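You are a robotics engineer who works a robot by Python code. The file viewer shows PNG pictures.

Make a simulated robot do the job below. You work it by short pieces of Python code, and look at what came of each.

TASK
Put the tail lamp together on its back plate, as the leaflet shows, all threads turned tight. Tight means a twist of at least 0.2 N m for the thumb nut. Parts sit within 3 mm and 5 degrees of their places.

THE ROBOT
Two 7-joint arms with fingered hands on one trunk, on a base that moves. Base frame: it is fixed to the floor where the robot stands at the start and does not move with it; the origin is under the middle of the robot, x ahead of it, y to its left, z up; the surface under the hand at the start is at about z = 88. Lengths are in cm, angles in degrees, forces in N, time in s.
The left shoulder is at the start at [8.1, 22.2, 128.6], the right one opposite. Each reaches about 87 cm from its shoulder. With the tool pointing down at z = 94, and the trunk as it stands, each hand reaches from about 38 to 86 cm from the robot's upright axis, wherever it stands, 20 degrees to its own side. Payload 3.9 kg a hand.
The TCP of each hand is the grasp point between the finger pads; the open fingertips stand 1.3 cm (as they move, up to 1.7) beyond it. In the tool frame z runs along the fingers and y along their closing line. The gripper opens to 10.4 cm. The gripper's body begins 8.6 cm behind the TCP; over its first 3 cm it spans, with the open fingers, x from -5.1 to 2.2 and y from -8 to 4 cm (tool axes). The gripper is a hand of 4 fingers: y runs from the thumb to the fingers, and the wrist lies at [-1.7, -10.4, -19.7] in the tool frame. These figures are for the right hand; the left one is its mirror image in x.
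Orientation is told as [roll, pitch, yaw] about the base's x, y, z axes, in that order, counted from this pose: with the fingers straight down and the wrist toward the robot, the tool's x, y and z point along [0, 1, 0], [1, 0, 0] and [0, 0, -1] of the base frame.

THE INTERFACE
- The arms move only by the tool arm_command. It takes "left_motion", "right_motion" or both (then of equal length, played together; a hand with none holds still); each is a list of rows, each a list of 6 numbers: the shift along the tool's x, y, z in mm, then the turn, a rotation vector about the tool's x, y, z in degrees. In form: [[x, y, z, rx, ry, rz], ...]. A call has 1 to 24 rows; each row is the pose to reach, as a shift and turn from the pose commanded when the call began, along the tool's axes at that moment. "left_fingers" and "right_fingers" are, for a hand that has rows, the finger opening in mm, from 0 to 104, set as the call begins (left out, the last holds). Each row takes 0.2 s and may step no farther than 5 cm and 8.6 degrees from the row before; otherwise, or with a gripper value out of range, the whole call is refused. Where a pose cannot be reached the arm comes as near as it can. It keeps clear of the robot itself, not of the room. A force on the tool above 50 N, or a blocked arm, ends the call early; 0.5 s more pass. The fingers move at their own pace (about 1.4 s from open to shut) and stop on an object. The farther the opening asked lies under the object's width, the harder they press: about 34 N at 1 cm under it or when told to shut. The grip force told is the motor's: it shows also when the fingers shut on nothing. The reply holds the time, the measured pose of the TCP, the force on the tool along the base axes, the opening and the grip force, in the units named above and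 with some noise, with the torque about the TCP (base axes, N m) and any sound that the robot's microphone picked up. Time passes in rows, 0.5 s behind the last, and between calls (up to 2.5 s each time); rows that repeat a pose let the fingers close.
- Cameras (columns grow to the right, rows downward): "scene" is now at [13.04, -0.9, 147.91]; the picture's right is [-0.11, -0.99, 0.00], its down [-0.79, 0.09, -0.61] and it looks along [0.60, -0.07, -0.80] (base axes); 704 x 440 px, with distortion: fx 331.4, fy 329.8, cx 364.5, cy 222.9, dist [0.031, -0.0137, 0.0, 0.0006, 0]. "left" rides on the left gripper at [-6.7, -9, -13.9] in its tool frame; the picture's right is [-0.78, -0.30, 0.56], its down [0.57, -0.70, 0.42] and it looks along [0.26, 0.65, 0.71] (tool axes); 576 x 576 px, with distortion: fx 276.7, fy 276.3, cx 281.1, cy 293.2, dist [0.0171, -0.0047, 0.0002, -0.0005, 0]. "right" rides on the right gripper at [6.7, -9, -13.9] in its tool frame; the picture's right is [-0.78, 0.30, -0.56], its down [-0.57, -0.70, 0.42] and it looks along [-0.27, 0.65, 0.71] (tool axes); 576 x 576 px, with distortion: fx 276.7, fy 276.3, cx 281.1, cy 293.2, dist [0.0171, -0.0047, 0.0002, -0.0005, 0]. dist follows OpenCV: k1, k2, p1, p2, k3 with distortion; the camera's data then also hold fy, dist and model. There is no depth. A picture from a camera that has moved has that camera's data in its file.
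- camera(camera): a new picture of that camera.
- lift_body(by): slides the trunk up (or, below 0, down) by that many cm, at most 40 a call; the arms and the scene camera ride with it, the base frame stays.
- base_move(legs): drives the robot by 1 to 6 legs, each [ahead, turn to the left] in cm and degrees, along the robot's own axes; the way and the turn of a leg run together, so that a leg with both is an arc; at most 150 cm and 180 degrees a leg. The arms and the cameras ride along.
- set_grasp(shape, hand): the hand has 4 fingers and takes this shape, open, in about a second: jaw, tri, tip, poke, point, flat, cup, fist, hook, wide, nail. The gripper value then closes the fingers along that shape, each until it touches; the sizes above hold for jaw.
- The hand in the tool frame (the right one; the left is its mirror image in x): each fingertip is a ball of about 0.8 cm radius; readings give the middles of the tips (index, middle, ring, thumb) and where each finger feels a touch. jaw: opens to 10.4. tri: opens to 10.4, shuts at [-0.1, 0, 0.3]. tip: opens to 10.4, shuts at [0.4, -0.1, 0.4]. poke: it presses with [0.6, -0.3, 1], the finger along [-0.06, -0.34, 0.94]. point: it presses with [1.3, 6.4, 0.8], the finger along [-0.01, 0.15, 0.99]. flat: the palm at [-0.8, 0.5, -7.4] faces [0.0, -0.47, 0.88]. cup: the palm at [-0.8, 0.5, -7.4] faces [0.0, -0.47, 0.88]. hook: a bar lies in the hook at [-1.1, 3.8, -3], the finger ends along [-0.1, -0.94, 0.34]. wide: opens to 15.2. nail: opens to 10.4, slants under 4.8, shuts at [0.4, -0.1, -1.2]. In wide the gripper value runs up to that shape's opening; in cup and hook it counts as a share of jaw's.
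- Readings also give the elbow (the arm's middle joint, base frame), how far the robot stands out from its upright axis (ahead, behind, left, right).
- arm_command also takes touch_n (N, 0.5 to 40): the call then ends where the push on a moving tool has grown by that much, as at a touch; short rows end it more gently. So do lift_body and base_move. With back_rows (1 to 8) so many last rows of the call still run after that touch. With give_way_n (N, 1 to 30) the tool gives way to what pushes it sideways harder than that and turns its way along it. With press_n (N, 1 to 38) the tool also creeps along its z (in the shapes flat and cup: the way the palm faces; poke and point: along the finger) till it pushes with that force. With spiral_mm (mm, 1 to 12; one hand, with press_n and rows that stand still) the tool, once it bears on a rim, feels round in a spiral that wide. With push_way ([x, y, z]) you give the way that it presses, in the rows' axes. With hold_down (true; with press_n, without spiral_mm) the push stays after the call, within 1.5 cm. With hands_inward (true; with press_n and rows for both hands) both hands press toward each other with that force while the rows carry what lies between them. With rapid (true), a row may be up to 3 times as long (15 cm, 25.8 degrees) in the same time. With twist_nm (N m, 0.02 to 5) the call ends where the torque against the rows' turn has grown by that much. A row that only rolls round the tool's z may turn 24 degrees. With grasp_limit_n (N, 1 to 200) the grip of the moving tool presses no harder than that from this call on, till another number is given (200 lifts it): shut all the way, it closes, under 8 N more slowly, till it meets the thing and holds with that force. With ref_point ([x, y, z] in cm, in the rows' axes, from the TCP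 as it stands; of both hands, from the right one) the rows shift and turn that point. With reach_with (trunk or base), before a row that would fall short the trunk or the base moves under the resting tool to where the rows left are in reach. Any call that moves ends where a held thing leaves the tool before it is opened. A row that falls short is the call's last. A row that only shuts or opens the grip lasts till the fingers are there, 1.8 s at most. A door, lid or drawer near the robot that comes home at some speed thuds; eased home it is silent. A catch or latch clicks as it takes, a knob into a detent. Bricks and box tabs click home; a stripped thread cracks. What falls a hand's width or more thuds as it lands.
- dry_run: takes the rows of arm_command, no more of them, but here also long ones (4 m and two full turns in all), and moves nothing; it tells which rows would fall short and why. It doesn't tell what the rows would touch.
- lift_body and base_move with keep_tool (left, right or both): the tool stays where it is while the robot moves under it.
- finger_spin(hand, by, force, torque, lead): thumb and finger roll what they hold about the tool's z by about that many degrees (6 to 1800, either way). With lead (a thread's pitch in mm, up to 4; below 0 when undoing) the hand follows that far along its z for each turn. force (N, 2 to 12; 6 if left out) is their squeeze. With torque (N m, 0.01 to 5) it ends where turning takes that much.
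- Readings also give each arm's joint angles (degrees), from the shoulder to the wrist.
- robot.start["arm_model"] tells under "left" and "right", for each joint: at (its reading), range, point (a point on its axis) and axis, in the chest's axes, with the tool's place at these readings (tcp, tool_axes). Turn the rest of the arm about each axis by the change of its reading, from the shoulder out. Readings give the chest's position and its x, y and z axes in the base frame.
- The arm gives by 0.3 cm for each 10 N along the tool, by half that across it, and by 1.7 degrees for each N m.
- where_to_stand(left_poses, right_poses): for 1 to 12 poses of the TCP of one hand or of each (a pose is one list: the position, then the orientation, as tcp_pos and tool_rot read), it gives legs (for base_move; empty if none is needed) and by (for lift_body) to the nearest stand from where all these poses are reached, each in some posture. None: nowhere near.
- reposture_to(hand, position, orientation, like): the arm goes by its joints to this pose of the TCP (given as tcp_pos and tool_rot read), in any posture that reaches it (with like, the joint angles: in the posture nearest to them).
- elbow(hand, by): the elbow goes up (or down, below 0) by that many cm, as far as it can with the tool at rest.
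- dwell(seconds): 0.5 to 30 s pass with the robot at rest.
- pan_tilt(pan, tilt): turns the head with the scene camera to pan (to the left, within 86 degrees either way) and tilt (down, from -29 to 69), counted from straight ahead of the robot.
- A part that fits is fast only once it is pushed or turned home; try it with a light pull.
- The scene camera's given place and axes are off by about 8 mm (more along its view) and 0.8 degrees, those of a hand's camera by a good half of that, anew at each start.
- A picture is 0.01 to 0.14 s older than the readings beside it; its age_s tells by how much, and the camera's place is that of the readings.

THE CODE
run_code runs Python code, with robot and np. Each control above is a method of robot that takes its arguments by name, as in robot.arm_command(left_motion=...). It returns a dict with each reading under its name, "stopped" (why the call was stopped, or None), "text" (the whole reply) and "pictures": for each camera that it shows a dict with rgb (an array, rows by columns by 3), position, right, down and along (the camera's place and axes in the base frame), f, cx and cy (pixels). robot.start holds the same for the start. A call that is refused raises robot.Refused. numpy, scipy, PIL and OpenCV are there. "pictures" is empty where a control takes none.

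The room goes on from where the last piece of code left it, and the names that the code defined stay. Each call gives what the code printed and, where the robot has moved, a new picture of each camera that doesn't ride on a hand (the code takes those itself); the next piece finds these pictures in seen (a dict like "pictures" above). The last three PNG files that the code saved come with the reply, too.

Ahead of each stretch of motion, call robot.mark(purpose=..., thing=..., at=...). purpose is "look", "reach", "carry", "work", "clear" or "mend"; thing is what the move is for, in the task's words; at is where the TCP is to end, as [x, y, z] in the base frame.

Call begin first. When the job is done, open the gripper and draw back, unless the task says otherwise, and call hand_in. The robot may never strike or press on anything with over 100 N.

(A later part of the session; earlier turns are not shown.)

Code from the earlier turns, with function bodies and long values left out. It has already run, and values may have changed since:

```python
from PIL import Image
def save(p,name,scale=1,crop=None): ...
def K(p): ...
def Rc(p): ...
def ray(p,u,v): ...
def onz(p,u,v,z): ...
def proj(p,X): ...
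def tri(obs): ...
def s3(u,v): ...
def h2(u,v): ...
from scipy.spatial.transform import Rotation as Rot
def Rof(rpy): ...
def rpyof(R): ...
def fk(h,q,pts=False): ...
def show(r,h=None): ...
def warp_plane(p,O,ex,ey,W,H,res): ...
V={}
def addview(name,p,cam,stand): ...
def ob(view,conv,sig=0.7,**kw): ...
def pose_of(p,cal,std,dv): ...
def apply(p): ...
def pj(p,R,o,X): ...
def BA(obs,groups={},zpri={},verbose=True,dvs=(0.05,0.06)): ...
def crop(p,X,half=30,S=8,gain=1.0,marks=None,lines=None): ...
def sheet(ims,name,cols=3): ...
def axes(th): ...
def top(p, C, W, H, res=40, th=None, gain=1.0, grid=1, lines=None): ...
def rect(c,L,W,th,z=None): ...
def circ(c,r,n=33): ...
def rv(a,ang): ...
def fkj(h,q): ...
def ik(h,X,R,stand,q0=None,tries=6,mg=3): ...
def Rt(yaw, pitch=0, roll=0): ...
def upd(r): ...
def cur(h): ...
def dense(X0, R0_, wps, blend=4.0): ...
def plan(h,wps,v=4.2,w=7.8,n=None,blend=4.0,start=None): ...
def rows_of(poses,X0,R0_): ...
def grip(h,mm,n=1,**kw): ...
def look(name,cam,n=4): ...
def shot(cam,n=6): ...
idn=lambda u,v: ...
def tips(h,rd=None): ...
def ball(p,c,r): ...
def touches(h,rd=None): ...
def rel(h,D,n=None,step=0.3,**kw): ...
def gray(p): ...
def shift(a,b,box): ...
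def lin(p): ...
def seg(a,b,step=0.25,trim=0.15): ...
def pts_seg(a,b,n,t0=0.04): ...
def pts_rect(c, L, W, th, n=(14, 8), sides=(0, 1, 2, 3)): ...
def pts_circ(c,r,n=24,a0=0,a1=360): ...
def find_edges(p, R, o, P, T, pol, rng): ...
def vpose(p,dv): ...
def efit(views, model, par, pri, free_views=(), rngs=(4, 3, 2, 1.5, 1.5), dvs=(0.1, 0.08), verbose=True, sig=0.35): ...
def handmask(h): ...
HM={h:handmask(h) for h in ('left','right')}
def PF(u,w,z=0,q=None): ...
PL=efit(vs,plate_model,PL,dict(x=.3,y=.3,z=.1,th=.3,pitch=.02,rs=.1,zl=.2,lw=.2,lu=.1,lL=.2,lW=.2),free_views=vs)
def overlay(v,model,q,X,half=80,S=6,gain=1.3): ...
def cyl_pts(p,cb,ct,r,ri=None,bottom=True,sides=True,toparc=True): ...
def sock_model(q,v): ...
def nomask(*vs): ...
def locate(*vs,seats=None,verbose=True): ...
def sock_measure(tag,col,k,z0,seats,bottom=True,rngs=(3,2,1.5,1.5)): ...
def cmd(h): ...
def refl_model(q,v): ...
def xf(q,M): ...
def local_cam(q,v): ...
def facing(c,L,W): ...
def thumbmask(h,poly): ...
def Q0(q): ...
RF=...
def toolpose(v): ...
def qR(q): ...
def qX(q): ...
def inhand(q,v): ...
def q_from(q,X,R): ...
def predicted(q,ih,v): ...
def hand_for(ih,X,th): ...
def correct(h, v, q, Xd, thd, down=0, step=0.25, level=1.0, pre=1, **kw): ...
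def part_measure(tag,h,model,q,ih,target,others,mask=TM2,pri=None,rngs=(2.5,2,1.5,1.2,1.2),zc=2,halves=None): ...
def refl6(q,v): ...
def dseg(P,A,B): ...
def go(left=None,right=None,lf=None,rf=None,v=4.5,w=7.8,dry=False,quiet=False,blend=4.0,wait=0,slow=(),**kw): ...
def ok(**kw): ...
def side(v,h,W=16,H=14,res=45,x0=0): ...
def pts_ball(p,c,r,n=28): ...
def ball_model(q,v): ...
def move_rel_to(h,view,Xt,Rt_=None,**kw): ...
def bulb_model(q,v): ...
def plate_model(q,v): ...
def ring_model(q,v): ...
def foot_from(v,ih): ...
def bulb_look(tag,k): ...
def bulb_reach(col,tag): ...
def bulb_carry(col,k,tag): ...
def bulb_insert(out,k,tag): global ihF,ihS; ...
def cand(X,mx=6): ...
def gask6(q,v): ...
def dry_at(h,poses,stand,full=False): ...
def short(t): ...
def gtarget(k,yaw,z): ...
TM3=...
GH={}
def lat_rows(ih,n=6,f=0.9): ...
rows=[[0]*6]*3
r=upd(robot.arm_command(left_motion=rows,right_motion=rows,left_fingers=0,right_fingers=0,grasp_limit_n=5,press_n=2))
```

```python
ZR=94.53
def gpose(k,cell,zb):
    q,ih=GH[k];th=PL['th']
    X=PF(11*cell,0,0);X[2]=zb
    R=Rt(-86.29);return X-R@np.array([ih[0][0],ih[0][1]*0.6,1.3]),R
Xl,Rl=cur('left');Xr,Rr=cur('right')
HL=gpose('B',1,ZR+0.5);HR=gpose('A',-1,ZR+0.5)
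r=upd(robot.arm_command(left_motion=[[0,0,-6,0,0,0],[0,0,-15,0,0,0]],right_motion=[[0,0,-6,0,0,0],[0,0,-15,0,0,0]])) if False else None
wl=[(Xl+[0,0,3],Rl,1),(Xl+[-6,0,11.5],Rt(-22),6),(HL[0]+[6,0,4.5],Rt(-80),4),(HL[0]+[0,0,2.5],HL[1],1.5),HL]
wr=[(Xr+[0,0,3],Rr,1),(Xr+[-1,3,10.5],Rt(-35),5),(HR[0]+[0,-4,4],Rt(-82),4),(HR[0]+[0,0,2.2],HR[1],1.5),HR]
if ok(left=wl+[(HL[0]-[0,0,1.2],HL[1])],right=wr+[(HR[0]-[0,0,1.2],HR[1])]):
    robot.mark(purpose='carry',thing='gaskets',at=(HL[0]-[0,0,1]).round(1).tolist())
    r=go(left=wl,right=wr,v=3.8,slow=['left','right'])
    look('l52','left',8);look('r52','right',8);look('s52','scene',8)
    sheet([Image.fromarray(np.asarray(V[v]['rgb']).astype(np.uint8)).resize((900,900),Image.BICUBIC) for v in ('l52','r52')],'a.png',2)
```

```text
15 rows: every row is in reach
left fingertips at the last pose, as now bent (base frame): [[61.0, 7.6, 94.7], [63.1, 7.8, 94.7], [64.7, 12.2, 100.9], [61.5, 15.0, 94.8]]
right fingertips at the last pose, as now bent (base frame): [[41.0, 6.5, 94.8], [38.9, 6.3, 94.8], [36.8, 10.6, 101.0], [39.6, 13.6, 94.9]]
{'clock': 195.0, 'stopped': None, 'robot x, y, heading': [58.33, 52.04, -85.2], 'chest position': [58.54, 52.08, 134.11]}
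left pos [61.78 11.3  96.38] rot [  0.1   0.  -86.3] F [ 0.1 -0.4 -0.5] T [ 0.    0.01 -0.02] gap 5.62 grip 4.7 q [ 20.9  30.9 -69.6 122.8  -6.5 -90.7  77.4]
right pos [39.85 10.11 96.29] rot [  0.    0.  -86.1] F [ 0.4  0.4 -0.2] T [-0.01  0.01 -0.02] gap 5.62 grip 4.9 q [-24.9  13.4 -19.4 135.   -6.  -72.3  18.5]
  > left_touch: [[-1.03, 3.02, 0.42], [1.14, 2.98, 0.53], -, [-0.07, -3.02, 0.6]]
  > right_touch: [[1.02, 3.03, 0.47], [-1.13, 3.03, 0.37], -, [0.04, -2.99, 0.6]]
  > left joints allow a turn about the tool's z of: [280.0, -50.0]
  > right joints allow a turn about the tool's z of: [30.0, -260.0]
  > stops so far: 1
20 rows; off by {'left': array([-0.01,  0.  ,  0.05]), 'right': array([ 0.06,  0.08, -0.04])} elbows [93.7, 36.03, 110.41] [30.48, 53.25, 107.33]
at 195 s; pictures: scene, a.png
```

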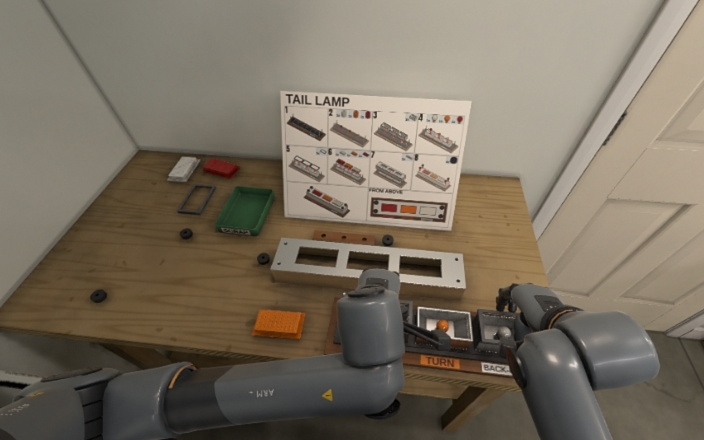

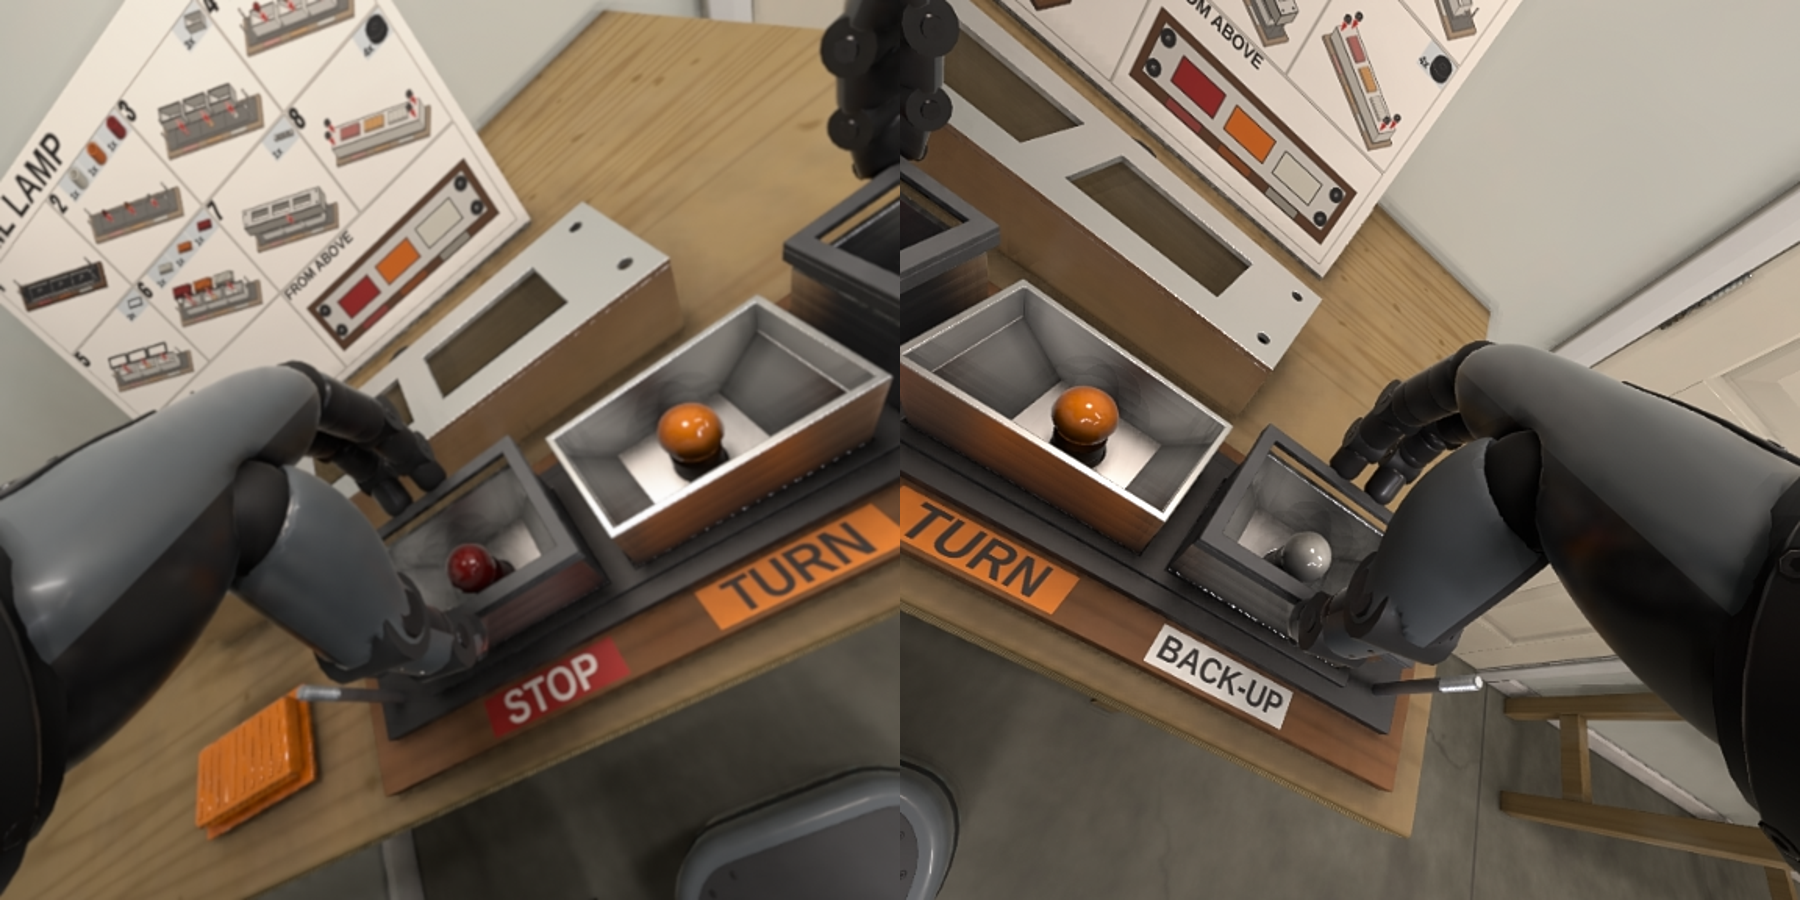

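```python
for v,h in (('l52','left'),('r52','right')): V[v]['mask']=thumbmask(h,TM3)
V['r49']['mask']=HM['right']
locate('l52','r52','s52','s50','r49',seats=[])
def rim(q,v):
    L,W,H,t=q['L'],q['W'],q['H'],q['t']
    return xf(q,[(*pts_rect([0,0,H],L,W,0,(20,12)),1,8),(*pts_rect([0,0,H],L-2*t,W-2*t,0,(20,12)),-1,8)])
RQ={}
for c,vs in ((0,['l52','r52','s50']),(1,['s50']),(-1,['s50','r49'])):
    X=PF(11*c,0,0);q=Q0({**RF,'x':X[0],'y':X[1],'z':X[2],'th':PL['th'],'rx':0,'ry':0})
    RQ[c]=efit(vs,rim,q,dict(x=.2,y=.2,th=1,z=.05 if c==0 else .005),rngs=(2,1.5,1.2));d=qX(RQ[c])-X;print(c,'rim offset u,w,z',np.array(axes(PL['th']))@d,d[2])
GP={k:predicted(GH[k][0],GH[k][1],v) for k,v in (('B','l52'),('A','r52'))}
def gall(q,v):
    L,W,H,t=q['L'],q['W'],q['H'],q['t']
    return xf(q,[(*pts_rect([0,0,H],L,W,0,(20,12)),0,3),(*pts_rect([0,0,H],L-2*t,W-2*t,0,(20,12)),0,3),(*pts_rect([0,0,0],L,W,0,(20,12),facing(local_cam(q,v),8,4)),0,3)])
sheet([overlay('l52',gall,GP['B'],(315,345),75,6,2),overlay('r52',gall,GP['A'],(245,340),75,6,2),overlay('r52',gall,GP['B'],(36,145),45,10,2),overlay('l52',gall,GP['A'],(535,160),45,10,2)],'a.png',2)
```

```text
{}
   l52 n 81 in 77 med 0.13 dv [-0.14  0.08 -0.02 -0.05 -0.05 -0.04]
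   r52 n 76 in 76 med 0.19 dv [-0.   -0.04 -0.04  0.03 -0.01 -0.  ]
   s52 n 72 in 58 med 0.22 dv [-0.07  0.01  0.01 -0.01 -0.04  0.04]
   s50 n 126 in 101 med 0.22 dv [-0.05  0.01  0.06  0.01 -0.01  0.12]
   r49 n 90 in 88 med 0.12 dv [ 0.01 -0.09 -0.06  0.03 -0.01  0.04]
{'x': '50.755+-0.004', 'y': '10.700+-0.006', 'th': '3.475+-0.075', 'z': '90.051+-0.008'}
   l52 n 126 in 109 med 0.28 dv [-0.14  0.08 -0.02 -0.05 -0.05 -0.04]
   r52 n 126 in 100 med 0.30 dv [-0.   -0.04 -0.04  0.03 -0.01 -0.  ]
   s50 n 128 in 125 med 0.20 dv [-0.05  0.01  0.06  0.01 -0.01  0.12]
0 rim offset u,w,z [-0.03  0.06] 0.08511761364223958
{'x': '61.711+-0.015', 'y': '11.238+-0.013', 'th': '3.615+-0.259', 'z': '89.966+-0.005'}
   s50 n 124 in 122 med 0.15 dv [-0.05  0.01  0.06  0.01 -0.01  0.12]
1 rim offset u,w,z [-0.07 -0.11] 7.085194286560181e-05
{'x': '39.826+-0.009', 'y': '9.929+-0.006', 'th': '3.122+-0.123', 'z': '89.968+-0.005'}
   s50 n 128 in 128 med 0.13 dv [-0.05  0.01  0.06  0.01 -0.01  0.12]
   r49 n 127 in 97 med 0.33 dv [ 0.01 -0.09 -0.06  0.03 -0.01  0.04]
-1 rim offset u,w,z [0.01 0.  ] 0.0016506441356369805
at 195 s; pictures: a.png
```

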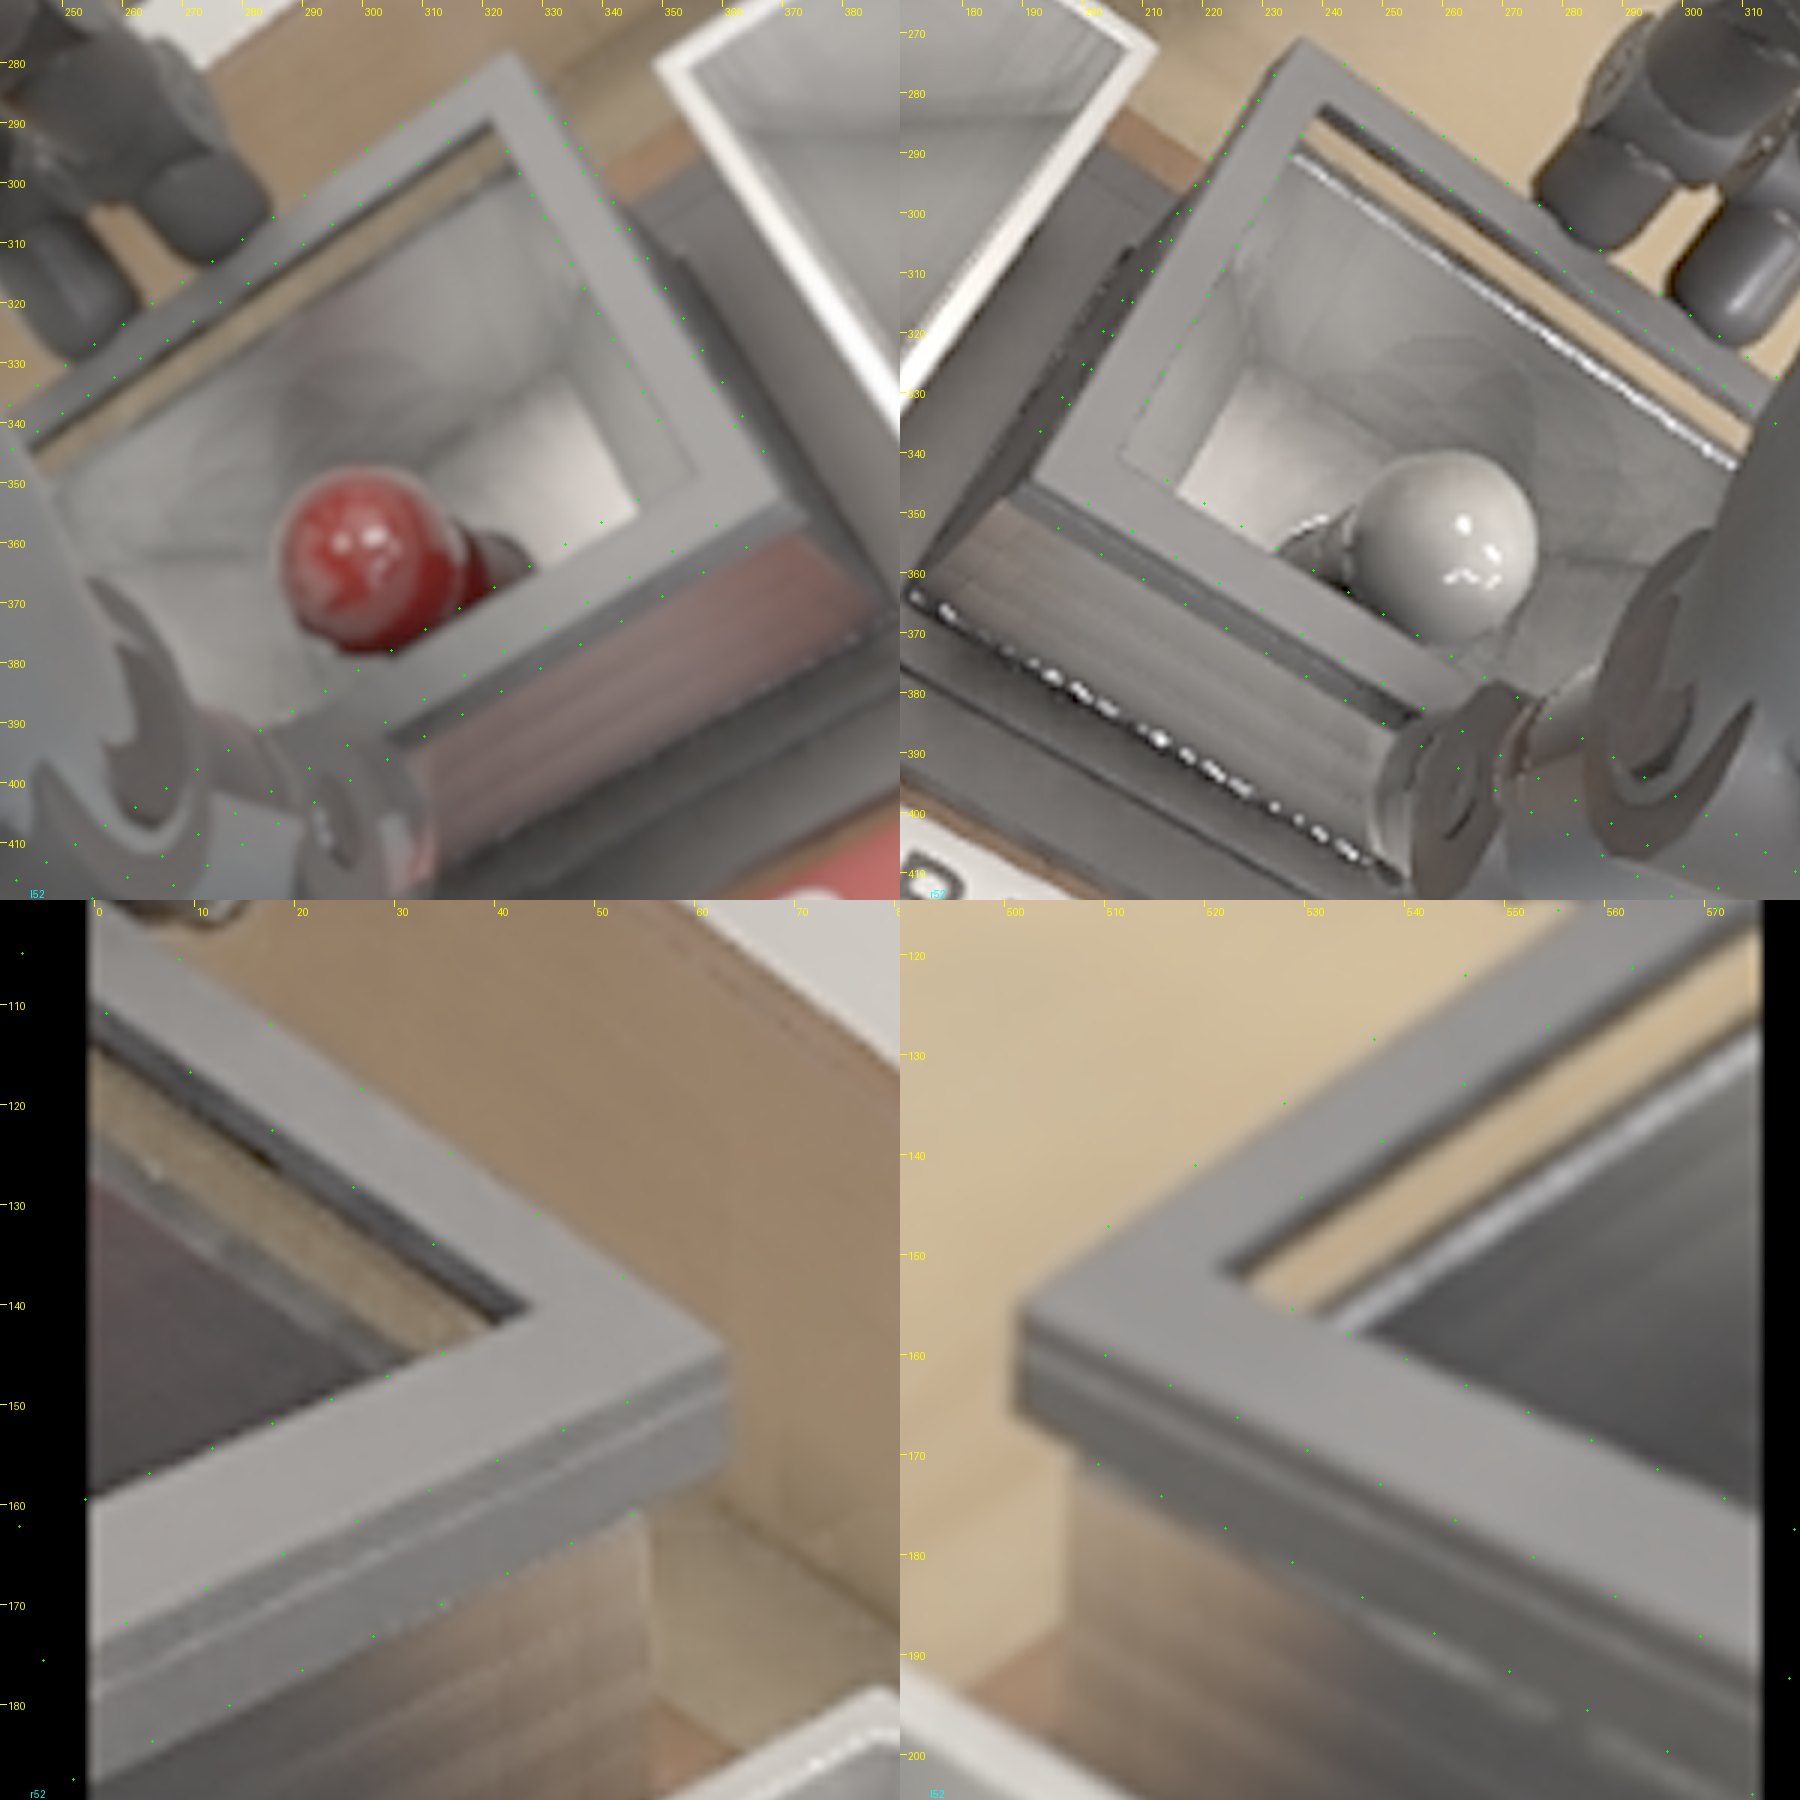

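```python
def gheld(q,v):
    L,W,H,t=q['L'],q['W'],q['H'],q['t'];c=local_cam(q,v);f=facing(c,9,5);nf=[i for i in range(4) if i not in f];M=[]
    if nf: M.append((*pts_rect([0,0,H],L,W,0,(28,18),nf),0,4))
    if f: M.append((*pts_rect([0,0,H],L,W,0,(28,18),f),1,4));M.append((*pts_rect([0,0,0],L,W,0,(28,18),f),0,4))
    fi=facing(c,7,3);nfi=[i for i in range(4) if i not in fi]
    if fi: M.append((*pts_rect([0,0,H],L-2*t,W-2*t,0,(28,18),fi),0,5))
    if nfi: M.append((*pts_rect([0,0,H],L-2*t,W-2*t,0,(28,18),nfi),-1,5))
    return xf(q,M)
def rpart(q,v):
    # the reflector's edges that show past a hovering gasket; s=+1: the end toward +u is the visible one
    L,W,H,t,s=q['L'],q['W'],q['H'],q['t'],q['s'];M=[]
    M.append((*pts_seg([-3*s if q['own']==v[0] else 0.5*s,-W/2,H],[s*(3.3 if q['own']==v[0] else 2.4),-W/2,H],20),0,4))
    if q['own']!=v[0]: M.append((*pts_seg([s*L/2,-W/2,1.6],[s*L/2,-W/2,3.9],14),0,3))
    else: M.append((*pts_seg([s*L/2,W/2,0.8],[s*L/2,W/2,4.1],14),0,3))
    return xf(q,M)
GM={};RM={}
for k,c,own in (('B',1,'l'),('A',-1,'r')):
    GM[k]=efit(['l52','r52'],gheld,GP[k],dict(x=.2,y=.2,z=.2,th=1,rx=1,ry=1,L=.03,W=.03,H=.03,t=.02),rngs=(2.5,2,1.5,1.2,1.2))
    RM[k]=efit(['l52','r52'],rpart,Q0({**RQ[c],'z':90.04,'s':-c,'own':own}),dict(x=.1,y=.1,th=.3,z=.03),rngs=(2,1.5,1.2))
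    A_=np.array(axes(PL['th']))
    print(k,'gasket vs cell',A_@(qX(GM[k])-PF(11*c,0,0)),'refl vs cell',A_@(qX(RM[k])-PF(11*c,0,0)),'gap z',GM[k]['z']-RM[k]['z']-4.55)
both=lambda k:(lambda q,v:gheld(GM[k],v)+rpart(RM[k],v))
sheet([overlay('l52',both('B'),0,(315,345),75,6,2),overlay('r52',both('A'),0,(245,340),75,6,2),overlay('r52',both('B'),0,(36,145),45,10,2),overlay('l52',both('A'),0,(535,160),45,10,2)],'a.png',2)
```

```text
{'x': '61.727+-0.018', 'y': '11.433+-0.021', 'z': '95.044+-0.030', 'th': '4.285+-0.217', 'rx': '-1.153+-0.384', 'ry': '0.355+-0.361', 'L': '10.220+-0.030', 'W': '6.002+-0.020', 'H': '0.821+-0.013', 't': '0.589+-0.007'}
   l52 n 115 in 101 med 0.14 dv [-0.14  0.08 -0.02 -0.05 -0.05 -0.04]
   r52 n 45 in 37 med 0.14 dv [-0.   -0.04 -0.04  0.03 -0.01 -0.  ]
{'x': '61.735+-0.022', 'y': '11.383+-0.020', 'th': '3.861+-0.211', 'z': '90.046+-0.027'}
   l52 n 27 in 26 med 0.11 dv [-0.14  0.08 -0.02 -0.05 -0.05 -0.04]
   r52 n 16 in 12 med 0.46 dv [-0.   -0.04 -0.04  0.03 -0.01 -0.  ]
B gasket vs cell [-0.04  0.08] refl vs cell [-0.03  0.03] gap z 0.44839150680463735
{'x': '39.711+-0.018', 'y': '9.970+-0.018', 'z': '94.960+-0.029', 'th': '4.325+-0.182', 'rx': '-1.003+-0.333', 'ry': '-1.369+-0.338', 'L': '10.220+-0.030', 'W': '6.012+-0.018', 'H': '0.818+-0.013', 't': '0.600+-0.006'}
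   l52 n 48 in 48 med 0.13 dv [-0.14  0.08 -0.02 -0.05 -0.05 -0.04]
   r52 n 121 in 106 med 0.19 dv [-0.   -0.04 -0.04  0.03 -0.01 -0.  ]
{'x': '39.830+-0.016', 'y': '9.983+-0.019', 'th': '3.081+-0.221', 'z': '90.040+-0.026'}
   l52 n 22 in 20 med 0.10 dv [-0.14  0.08 -0.02 -0.05 -0.05 -0.04]
   r52 n 21 in 21 med 0.32 dv [-0.   -0.04 -0.04  0.03 -0.01 -0.  ]
A gasket vs cell [-0.1   0.05] refl vs cell [0.02 0.05] gap z 0.3700655608149477
at 195 s; pictures: a.png
```

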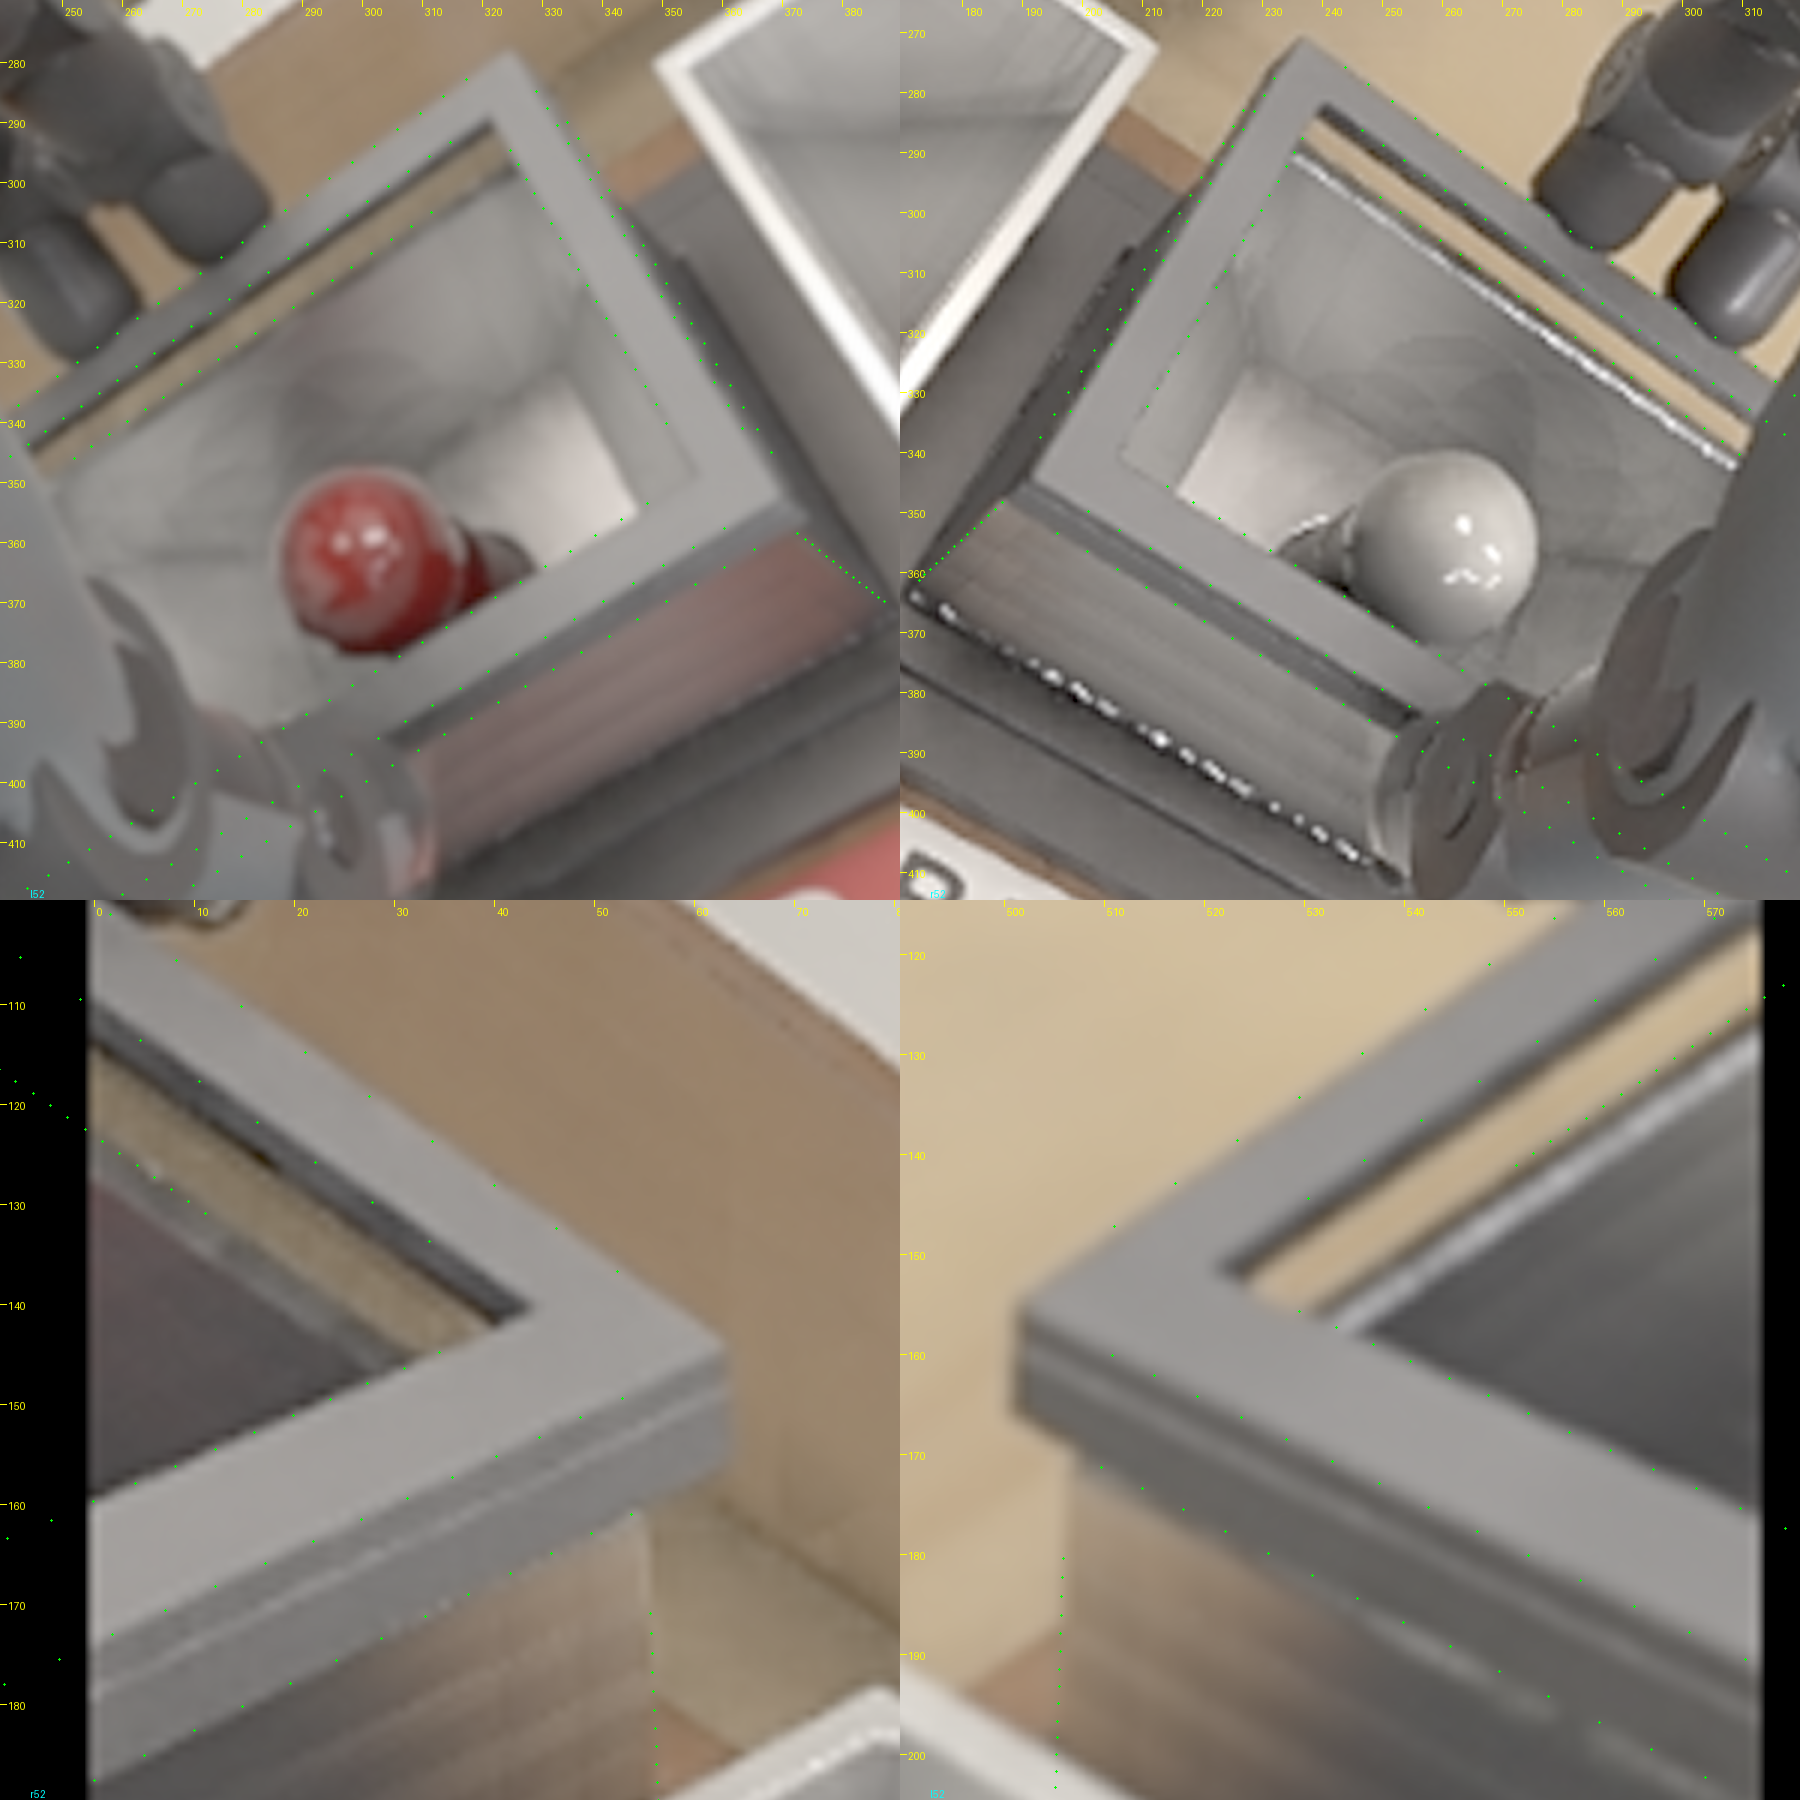

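```python
def seat(h,v,q,rq,down=1.3,f=0.85,touch_n=2.5,level=0.7):
    Xd=qX(q)+f*np.r_[qX(rq)[:2]-qX(q)[:2],0];thd=q['th']+f*((rq['th']-q['th']+90)%180-90)
    return correct(h,v,q,Xd,thd,down=down,step=0.2,level=level,pre=2,touch_n=touch_n)
r=seat('right','r52',GM['A'],RM['A'])
r=seat('left','l52',GM['B'],RM['B'])
look('l53','left',8);look('r53','right',8)
for v,h in (('l53','left'),('r53','right')): V[v]['mask']=thumbmask(h,TM3)
locate('l53','r53',seats=[])
GM2={}
for k,c,own in (('B',1,'l'),('A',-1,'r')):
    GM2[k]=efit(['l53','r53'],gheld,predicted(GM[k],inhand(GM[k],own+'52'),own+'53'),dict(x=.2,y=.2,z=.2,th=1,rx=1,ry=1),rngs=(2.5,2,1.5,1.2,1.2))
    print(k,'gasket vs cell',A_@(qX(GM2[k])-PF(11*c,0,0)),'gap z',GM2[k]['z']-RM[k]['z']-4.55)
sheet([overlay('l53',gheld,GM2['B'],(315,345),75,6,2),overlay('r53',gheld,GM2['A'],(245,340),75,6,2),overlay('r53',gheld,GM2['B'],(36,145),45,10,2),overlay('l53',gheld,GM2['A'],(535,160),45,10,2)],'a.png',2)
```

```text
{'clock': 196.9, 'stopped': "stopped in row 7 (right hand): the force on the tool changed by as much as was asked; the commanded pose now lies on the row's line, as far along as the tool got", 'robot x, y, heading': [58.33, 52.04, -85.2], 'chest position': [58.56, 52.1, 134.11]}
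right pos [39.84  9.99 95.94] rot [ -0.7   0.6 -87.5] F [0.6 0.6 2.4] T [ 0.01  0.03 -0.01] gap 5.58 grip 5.0 q [-24.4  12.7 -20.4 133.8  -8.5 -73.   19.9]
  > left_touch: [[-0.99, 3.03, 0.43], [1.05, 3.08, 0.47], -, [-0.01, -2.97, 0.55]]
  > right_touch: [[1.04, 2.95, 0.36], [-1.2, 2.99, 0.43], -, [0.02, -2.97, 0.54]]
  > right joints allow a turn about the tool's z of: [30.0, -260.0]
  > stops so far: 1
  > stopped in row 7 (right hand): the force on the tool changed by as much as was asked; the commanded pose now lies on the row's line, as far along as the tool got
{'clock': 198.9, 'stopped': "stopped in row 7 (left hand): the force on the tool changed by as much as was asked; the commanded pose now lies on the row's line, as far along as the tool got", 'robot x, y, heading': [58.33, 52.04, -85.2], 'chest position': [58.56, 52.08, 134.11]}
left pos [61.67 11.22 95.92] rot [  0.5   0.8 -86.8] F [1.  0.2 1.7] T [ 0.06  0.01 -0.04] gap 5.69 grip 4.8 q [ 21.1  30.7 -69.3 122.1  -5.4 -90.4  76.5]
  > left_touch: [[-0.98, 2.98, 0.42], [1.07, 3.03, 0.38], -, [-0.06, -3.08, 0.4]]
  > right_touch: [[0.93, 3.01, 0.4], [-1.05, 3.01, 0.34], -, [-0.08, -3.01, 0.55]]
  > left joints allow a turn about the tool's z of: [270.0, -40.0]
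  > stops so far: 1
  > stopped in row 7 (left hand): the force on the tool changed by as much as was asked; the commanded pose now lies on the row's line, as far along as the tool got
{}
   l53 n 80 in 77 med 0.17 dv [-0.07  0.02 -0.12 -0.04 -0.02 -0.04]
   r53 n 75 in 75 med 0.20 dv [ 0.11  0.01 -0.08  0.    0.02 -0.01]
{'x': '61.742+-0.011', 'y': '11.313+-0.018', 'z': '94.599+-0.030', 'th': '3.811+-0.195', 'rx': '0.731+-0.236', 'ry': '0.435+-0.322'}
   l53 n 115 in 102 med 0.21 dv [-0.07  0.02 -0.12 -0.04 -0.02 -0.04]
   r53 n 39 in 39 med 0.07 dv [ 0.11  0.01 -0.08  0.    0.02 -0.01]
B gasket vs cell [-0.03 -0.04] gap z 0.002733918859900264
{'x': '39.770+-0.009', 'y': '9.983+-0.018', 'z': '94.405+-0.030', 'th': '3.260+-0.166', 'rx': '-1.580+-0.230', 'ry': '1.186+-0.337'}
   l53 n 48 in 48 med 0.17 dv [-0.07  0.02 -0.12 -0.04 -0.02 -0.04]
   r53 n 123 in 103 med 0.18 dv [ 0.11  0.01 -0.08  0.    0.02 -0.01]
A gasket vs cell [-0.04  0.06] gap z -0.1853291966173911
at 199 s; pictures: scene, a.png
```

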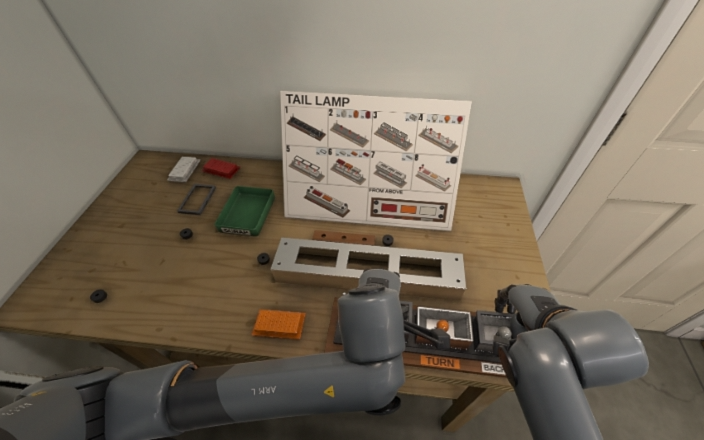

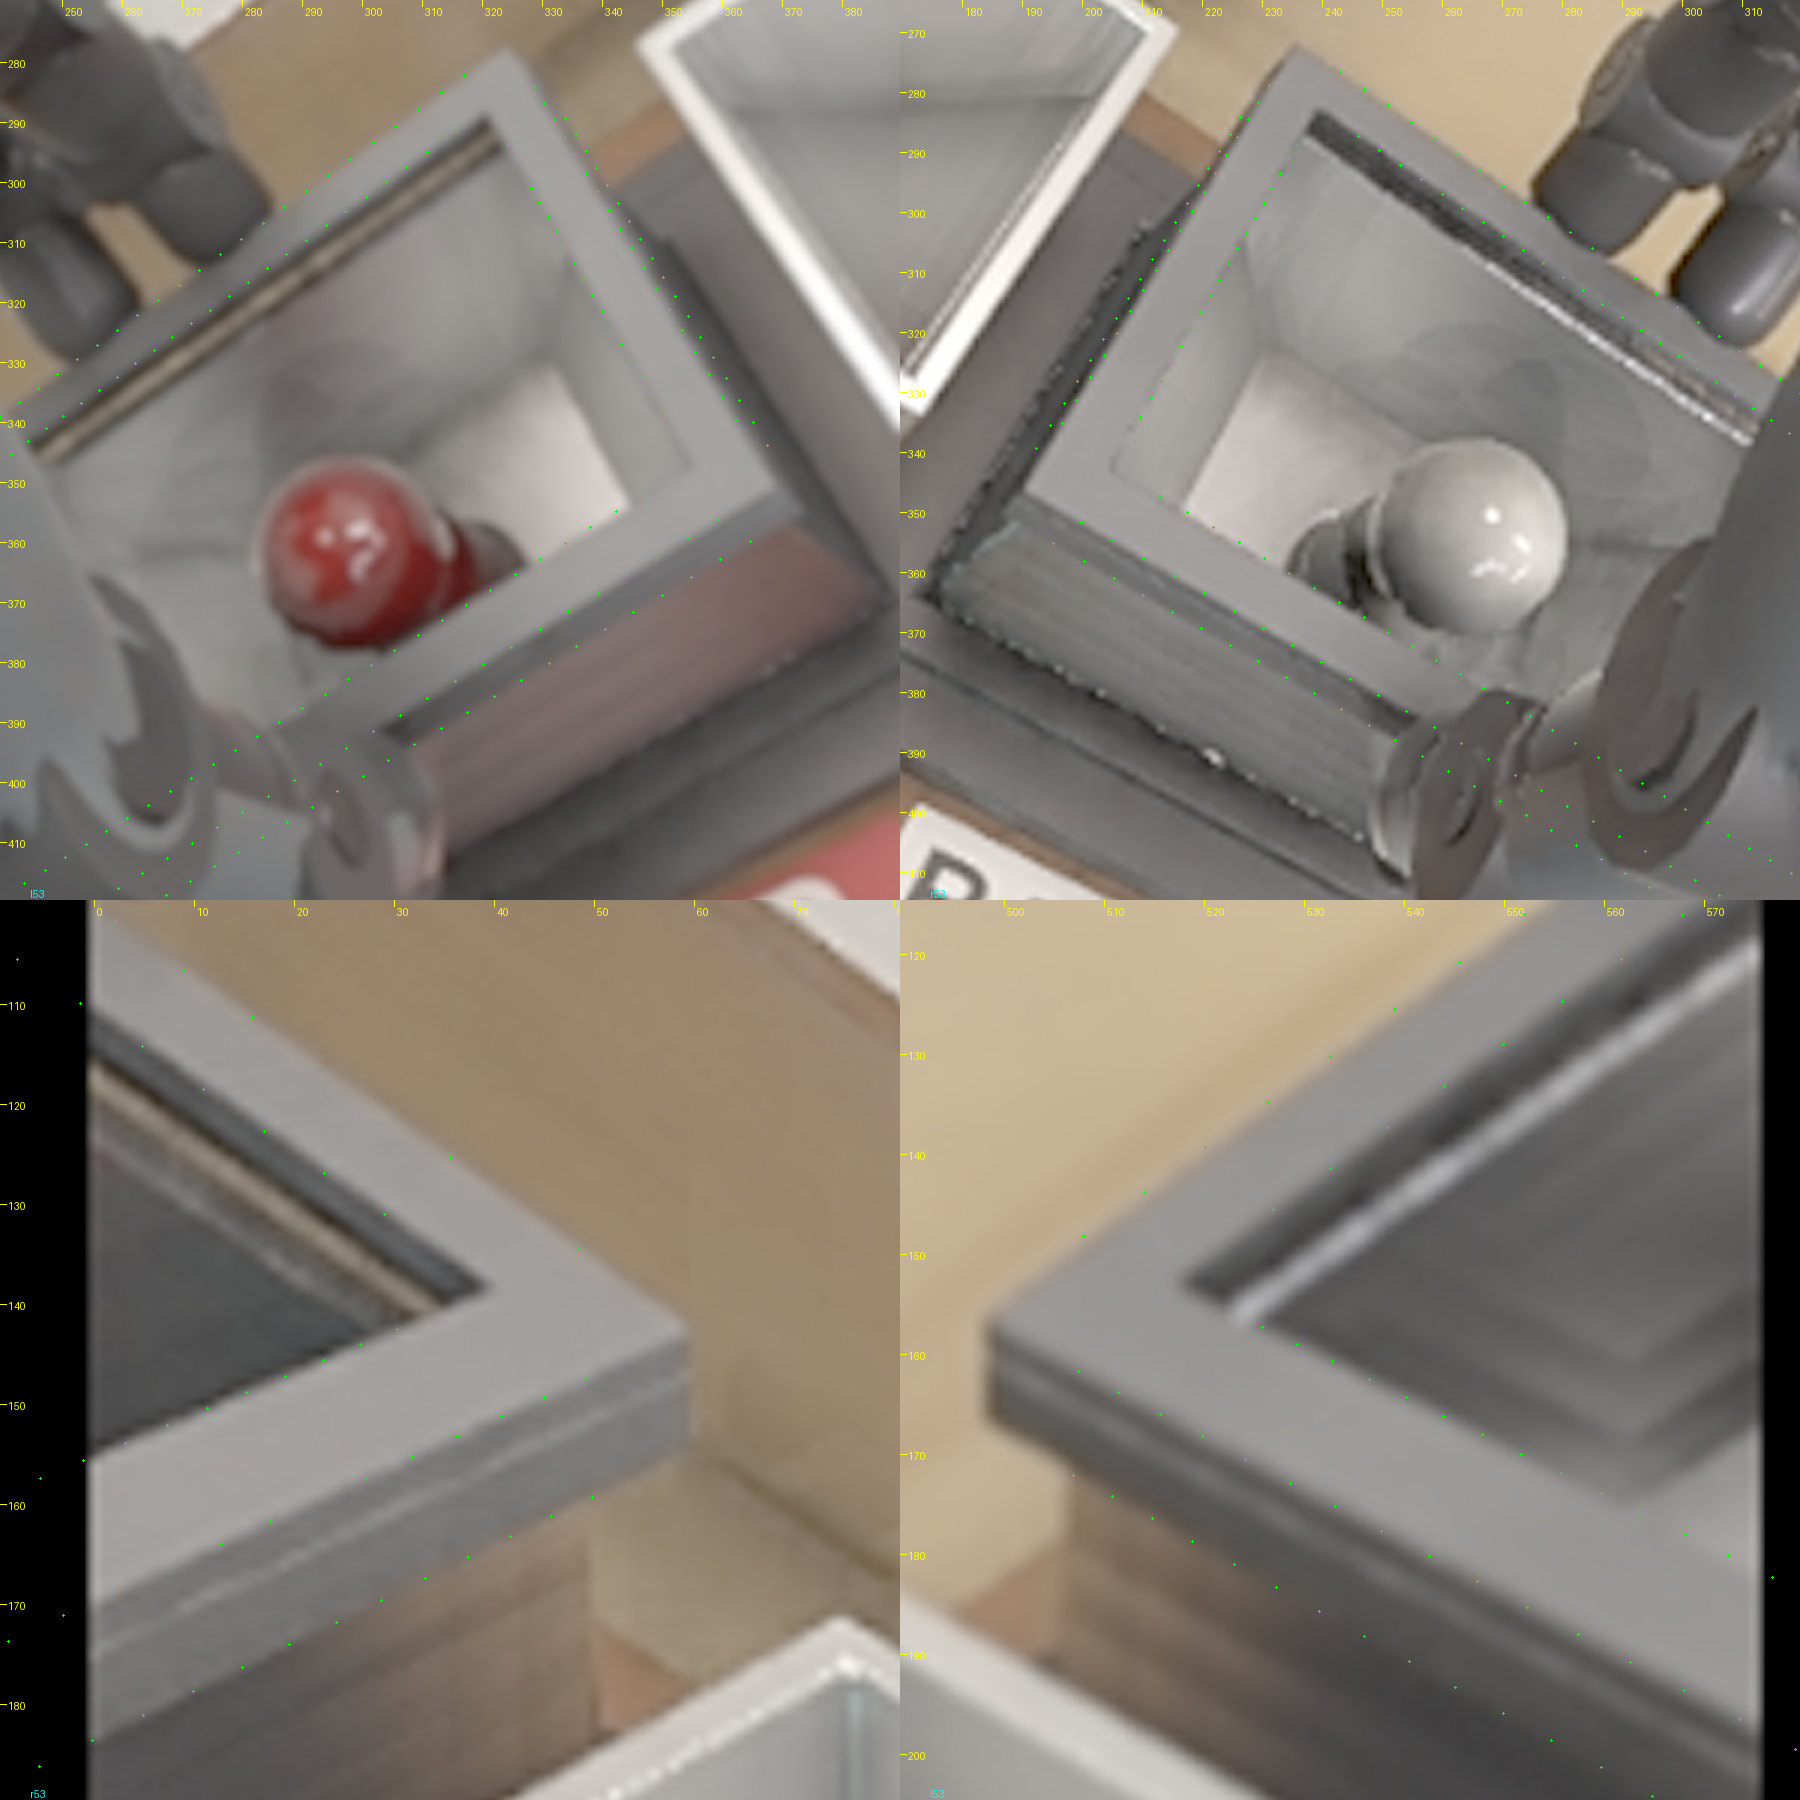

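```python
U_,W_=axes(PL['th'])
def nudge(h,du,dw,up=0.12,down=0.8,touch_n=3,dyaw=0):
    X,R=cur(h);d=U_*du+W_*dw
    P=[np.array([0,0,up]),d+[0,0,up]]+[d+[0,0,up-z] for z in np.arange(0.2,up+down+.01,0.2)]
    rows=[np.r_[10*R.T@p,R.T@[0,0,dyaw*(i>0)]].round(3).tolist() for i,p in enumerate(P)]
    r=upd(robot.arm_command(**{h+'_motion':rows},touch_n=touch_n));show(r,h);return r
def gcheck(tag,prev,ptag,keys=(('B',1,'l'),('A',-1,'r'))):
    look('l'+tag,'left',8);look('r'+tag,'right',8)
    for v,h in (('l'+tag,'left'),('r'+tag,'right')): V[v]['mask']=thumbmask(h,TM3)
    locate('l'+tag,'r'+tag,seats=[],verbose=False);G={};R_={}
    for k,c,own in keys:
        G[k]=efit(['l'+tag,'r'+tag],gheld,predicted(prev[k],inhand(prev[k],own+ptag),own+tag),dict(x=.2,y=.2,z=.2,th=1,rx=1.5,ry=1.5),rngs=(2.5,2,1.5,1.2,1.2))
        print(k,'gasket vs cell',A_@(qX(G[k])-PF(11*c,0,0)),'gap z',G[k]['z']-RM[k]['z']-4.55)
    sheet([overlay('l'+tag,gheld,G['B'],(315,345),75,6,2),overlay('r'+tag,gheld,G['A'],(245,340),75,6,2),overlay('r'+tag,gheld,G['B'],(36,145),45,10,2),overlay('l'+tag,gheld,G['A'],(535,160),45,10,2)],'a.png',2)
    return G
r=nudge('right',-0.05,-0.1,dyaw=0.3)
r=nudge('left',0,0.08)
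GM3=gcheck('54',GM2,'53')
```

```text
{'clock': 201.0, 'stopped': "stopped in row 6 (right hand): the force on the tool changed by as much as was asked; the commanded pose now lies on the row's line, as far along as the tool got", 'robot x, y, heading': [58.33, 52.04, -85.2], 'chest position': [58.55, 52.1, 134.11]}
right pos [39.85  9.86 95.43] rot [ -0.9   0.7 -87.4] F [-0.7  0.6  1.5] T [ 0.07 -0.04  0.03] gap 5.63 grip 5.4 q [-24.4  12.7 -20.2 132.9  -8.3 -72.2  19.8]
  > left_touch: [[-1.06, 2.96, 0.45], [1.11, 2.86, 0.4], -, [0.06, -3.03, 0.51]]
  > right_touch: [[0.98, 3.05, 0.38], [-1.1, 2.96, 0.42], -, [0.05, -2.92, 0.48]]
  > right joints allow a turn about the tool's z of: [30.0, -260.0]
  > stops so far: 1
  > stopped in row 6 (right hand): the force on the tool changed by as much as was asked; the commanded pose now lies on the row's line, as far along as the tool got
{'clock': 203.1, 'stopped': "stopped in row 6 (left hand): the force on the tool changed by as much as was asked; the commanded pose now lies on the row's line, as far along as the tool got", 'robot x, y, heading': [58.33, 52.04, -85.2], 'chest position': [58.56, 52.1, 134.11]}
left pos [61.76 11.31 95.15] rot [  0.5   0.8 -86.8] F [-0.3 -1.2  2. ] T [ 0.   -0.03  0.02] gap 5.53 grip 4.8 q [ 20.6  30.7 -69.7 121.4  -6.  -89.5  76.8]
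  > left_touch: [[-1.06, 3.0, 0.33], [1.14, 2.9, 0.44], -, [0.02, -3.01, 0.45]]
  > right_touch: [[0.97, 3.06, 0.41], [-1.07, 3.04, 0.38], -, [0.06, -3.01, 0.56]]
  > left joints allow a turn about the tool's z of: [270.0, -50.0]
  > stops so far: 1
  > stopped in row 6 (left hand): the force on the tool changed by as much as was asked; the commanded pose now lies on the row's line, as far along as the tool got
{'x': '61.695+-0.011', 'y': '11.436+-0.018', 'z': '94.078+-0.030', 'th': '3.825+-0.197', 'rx': '0.001+-0.237', 'ry': '0.098+-0.329'}
   l54 n 114 in 102 med 0.13 dv [-0.06 -0.01  0.02 -0.02 -0.03 -0.05]
   r54 n 36 in 36 med 0.07 dv [-0.07  0.08 -0.23 -0.   -0.04 -0.03]
B gasket vs cell [-0.07  0.09] gap z -0.5183617686206672
{'x': '39.754+-0.009', 'y': '9.902+-0.017', 'z': '94.022+-0.029', 'th': '3.124+-0.165', 'rx': '0.062+-0.204', 'ry': '-0.146+-0.312'}
   l54 n 50 in 50 med 0.12 dv [-0.06 -0.01  0.02 -0.02 -0.03 -0.05]
   r54 n 120 in 107 med 0.10 dv [-0.07  0.08 -0.23 -0.   -0.04 -0.03]
A gasket vs cell [-0.06 -0.02] gap z -0.5683729594128719
at 203 s; pictures: scene, a.png
```

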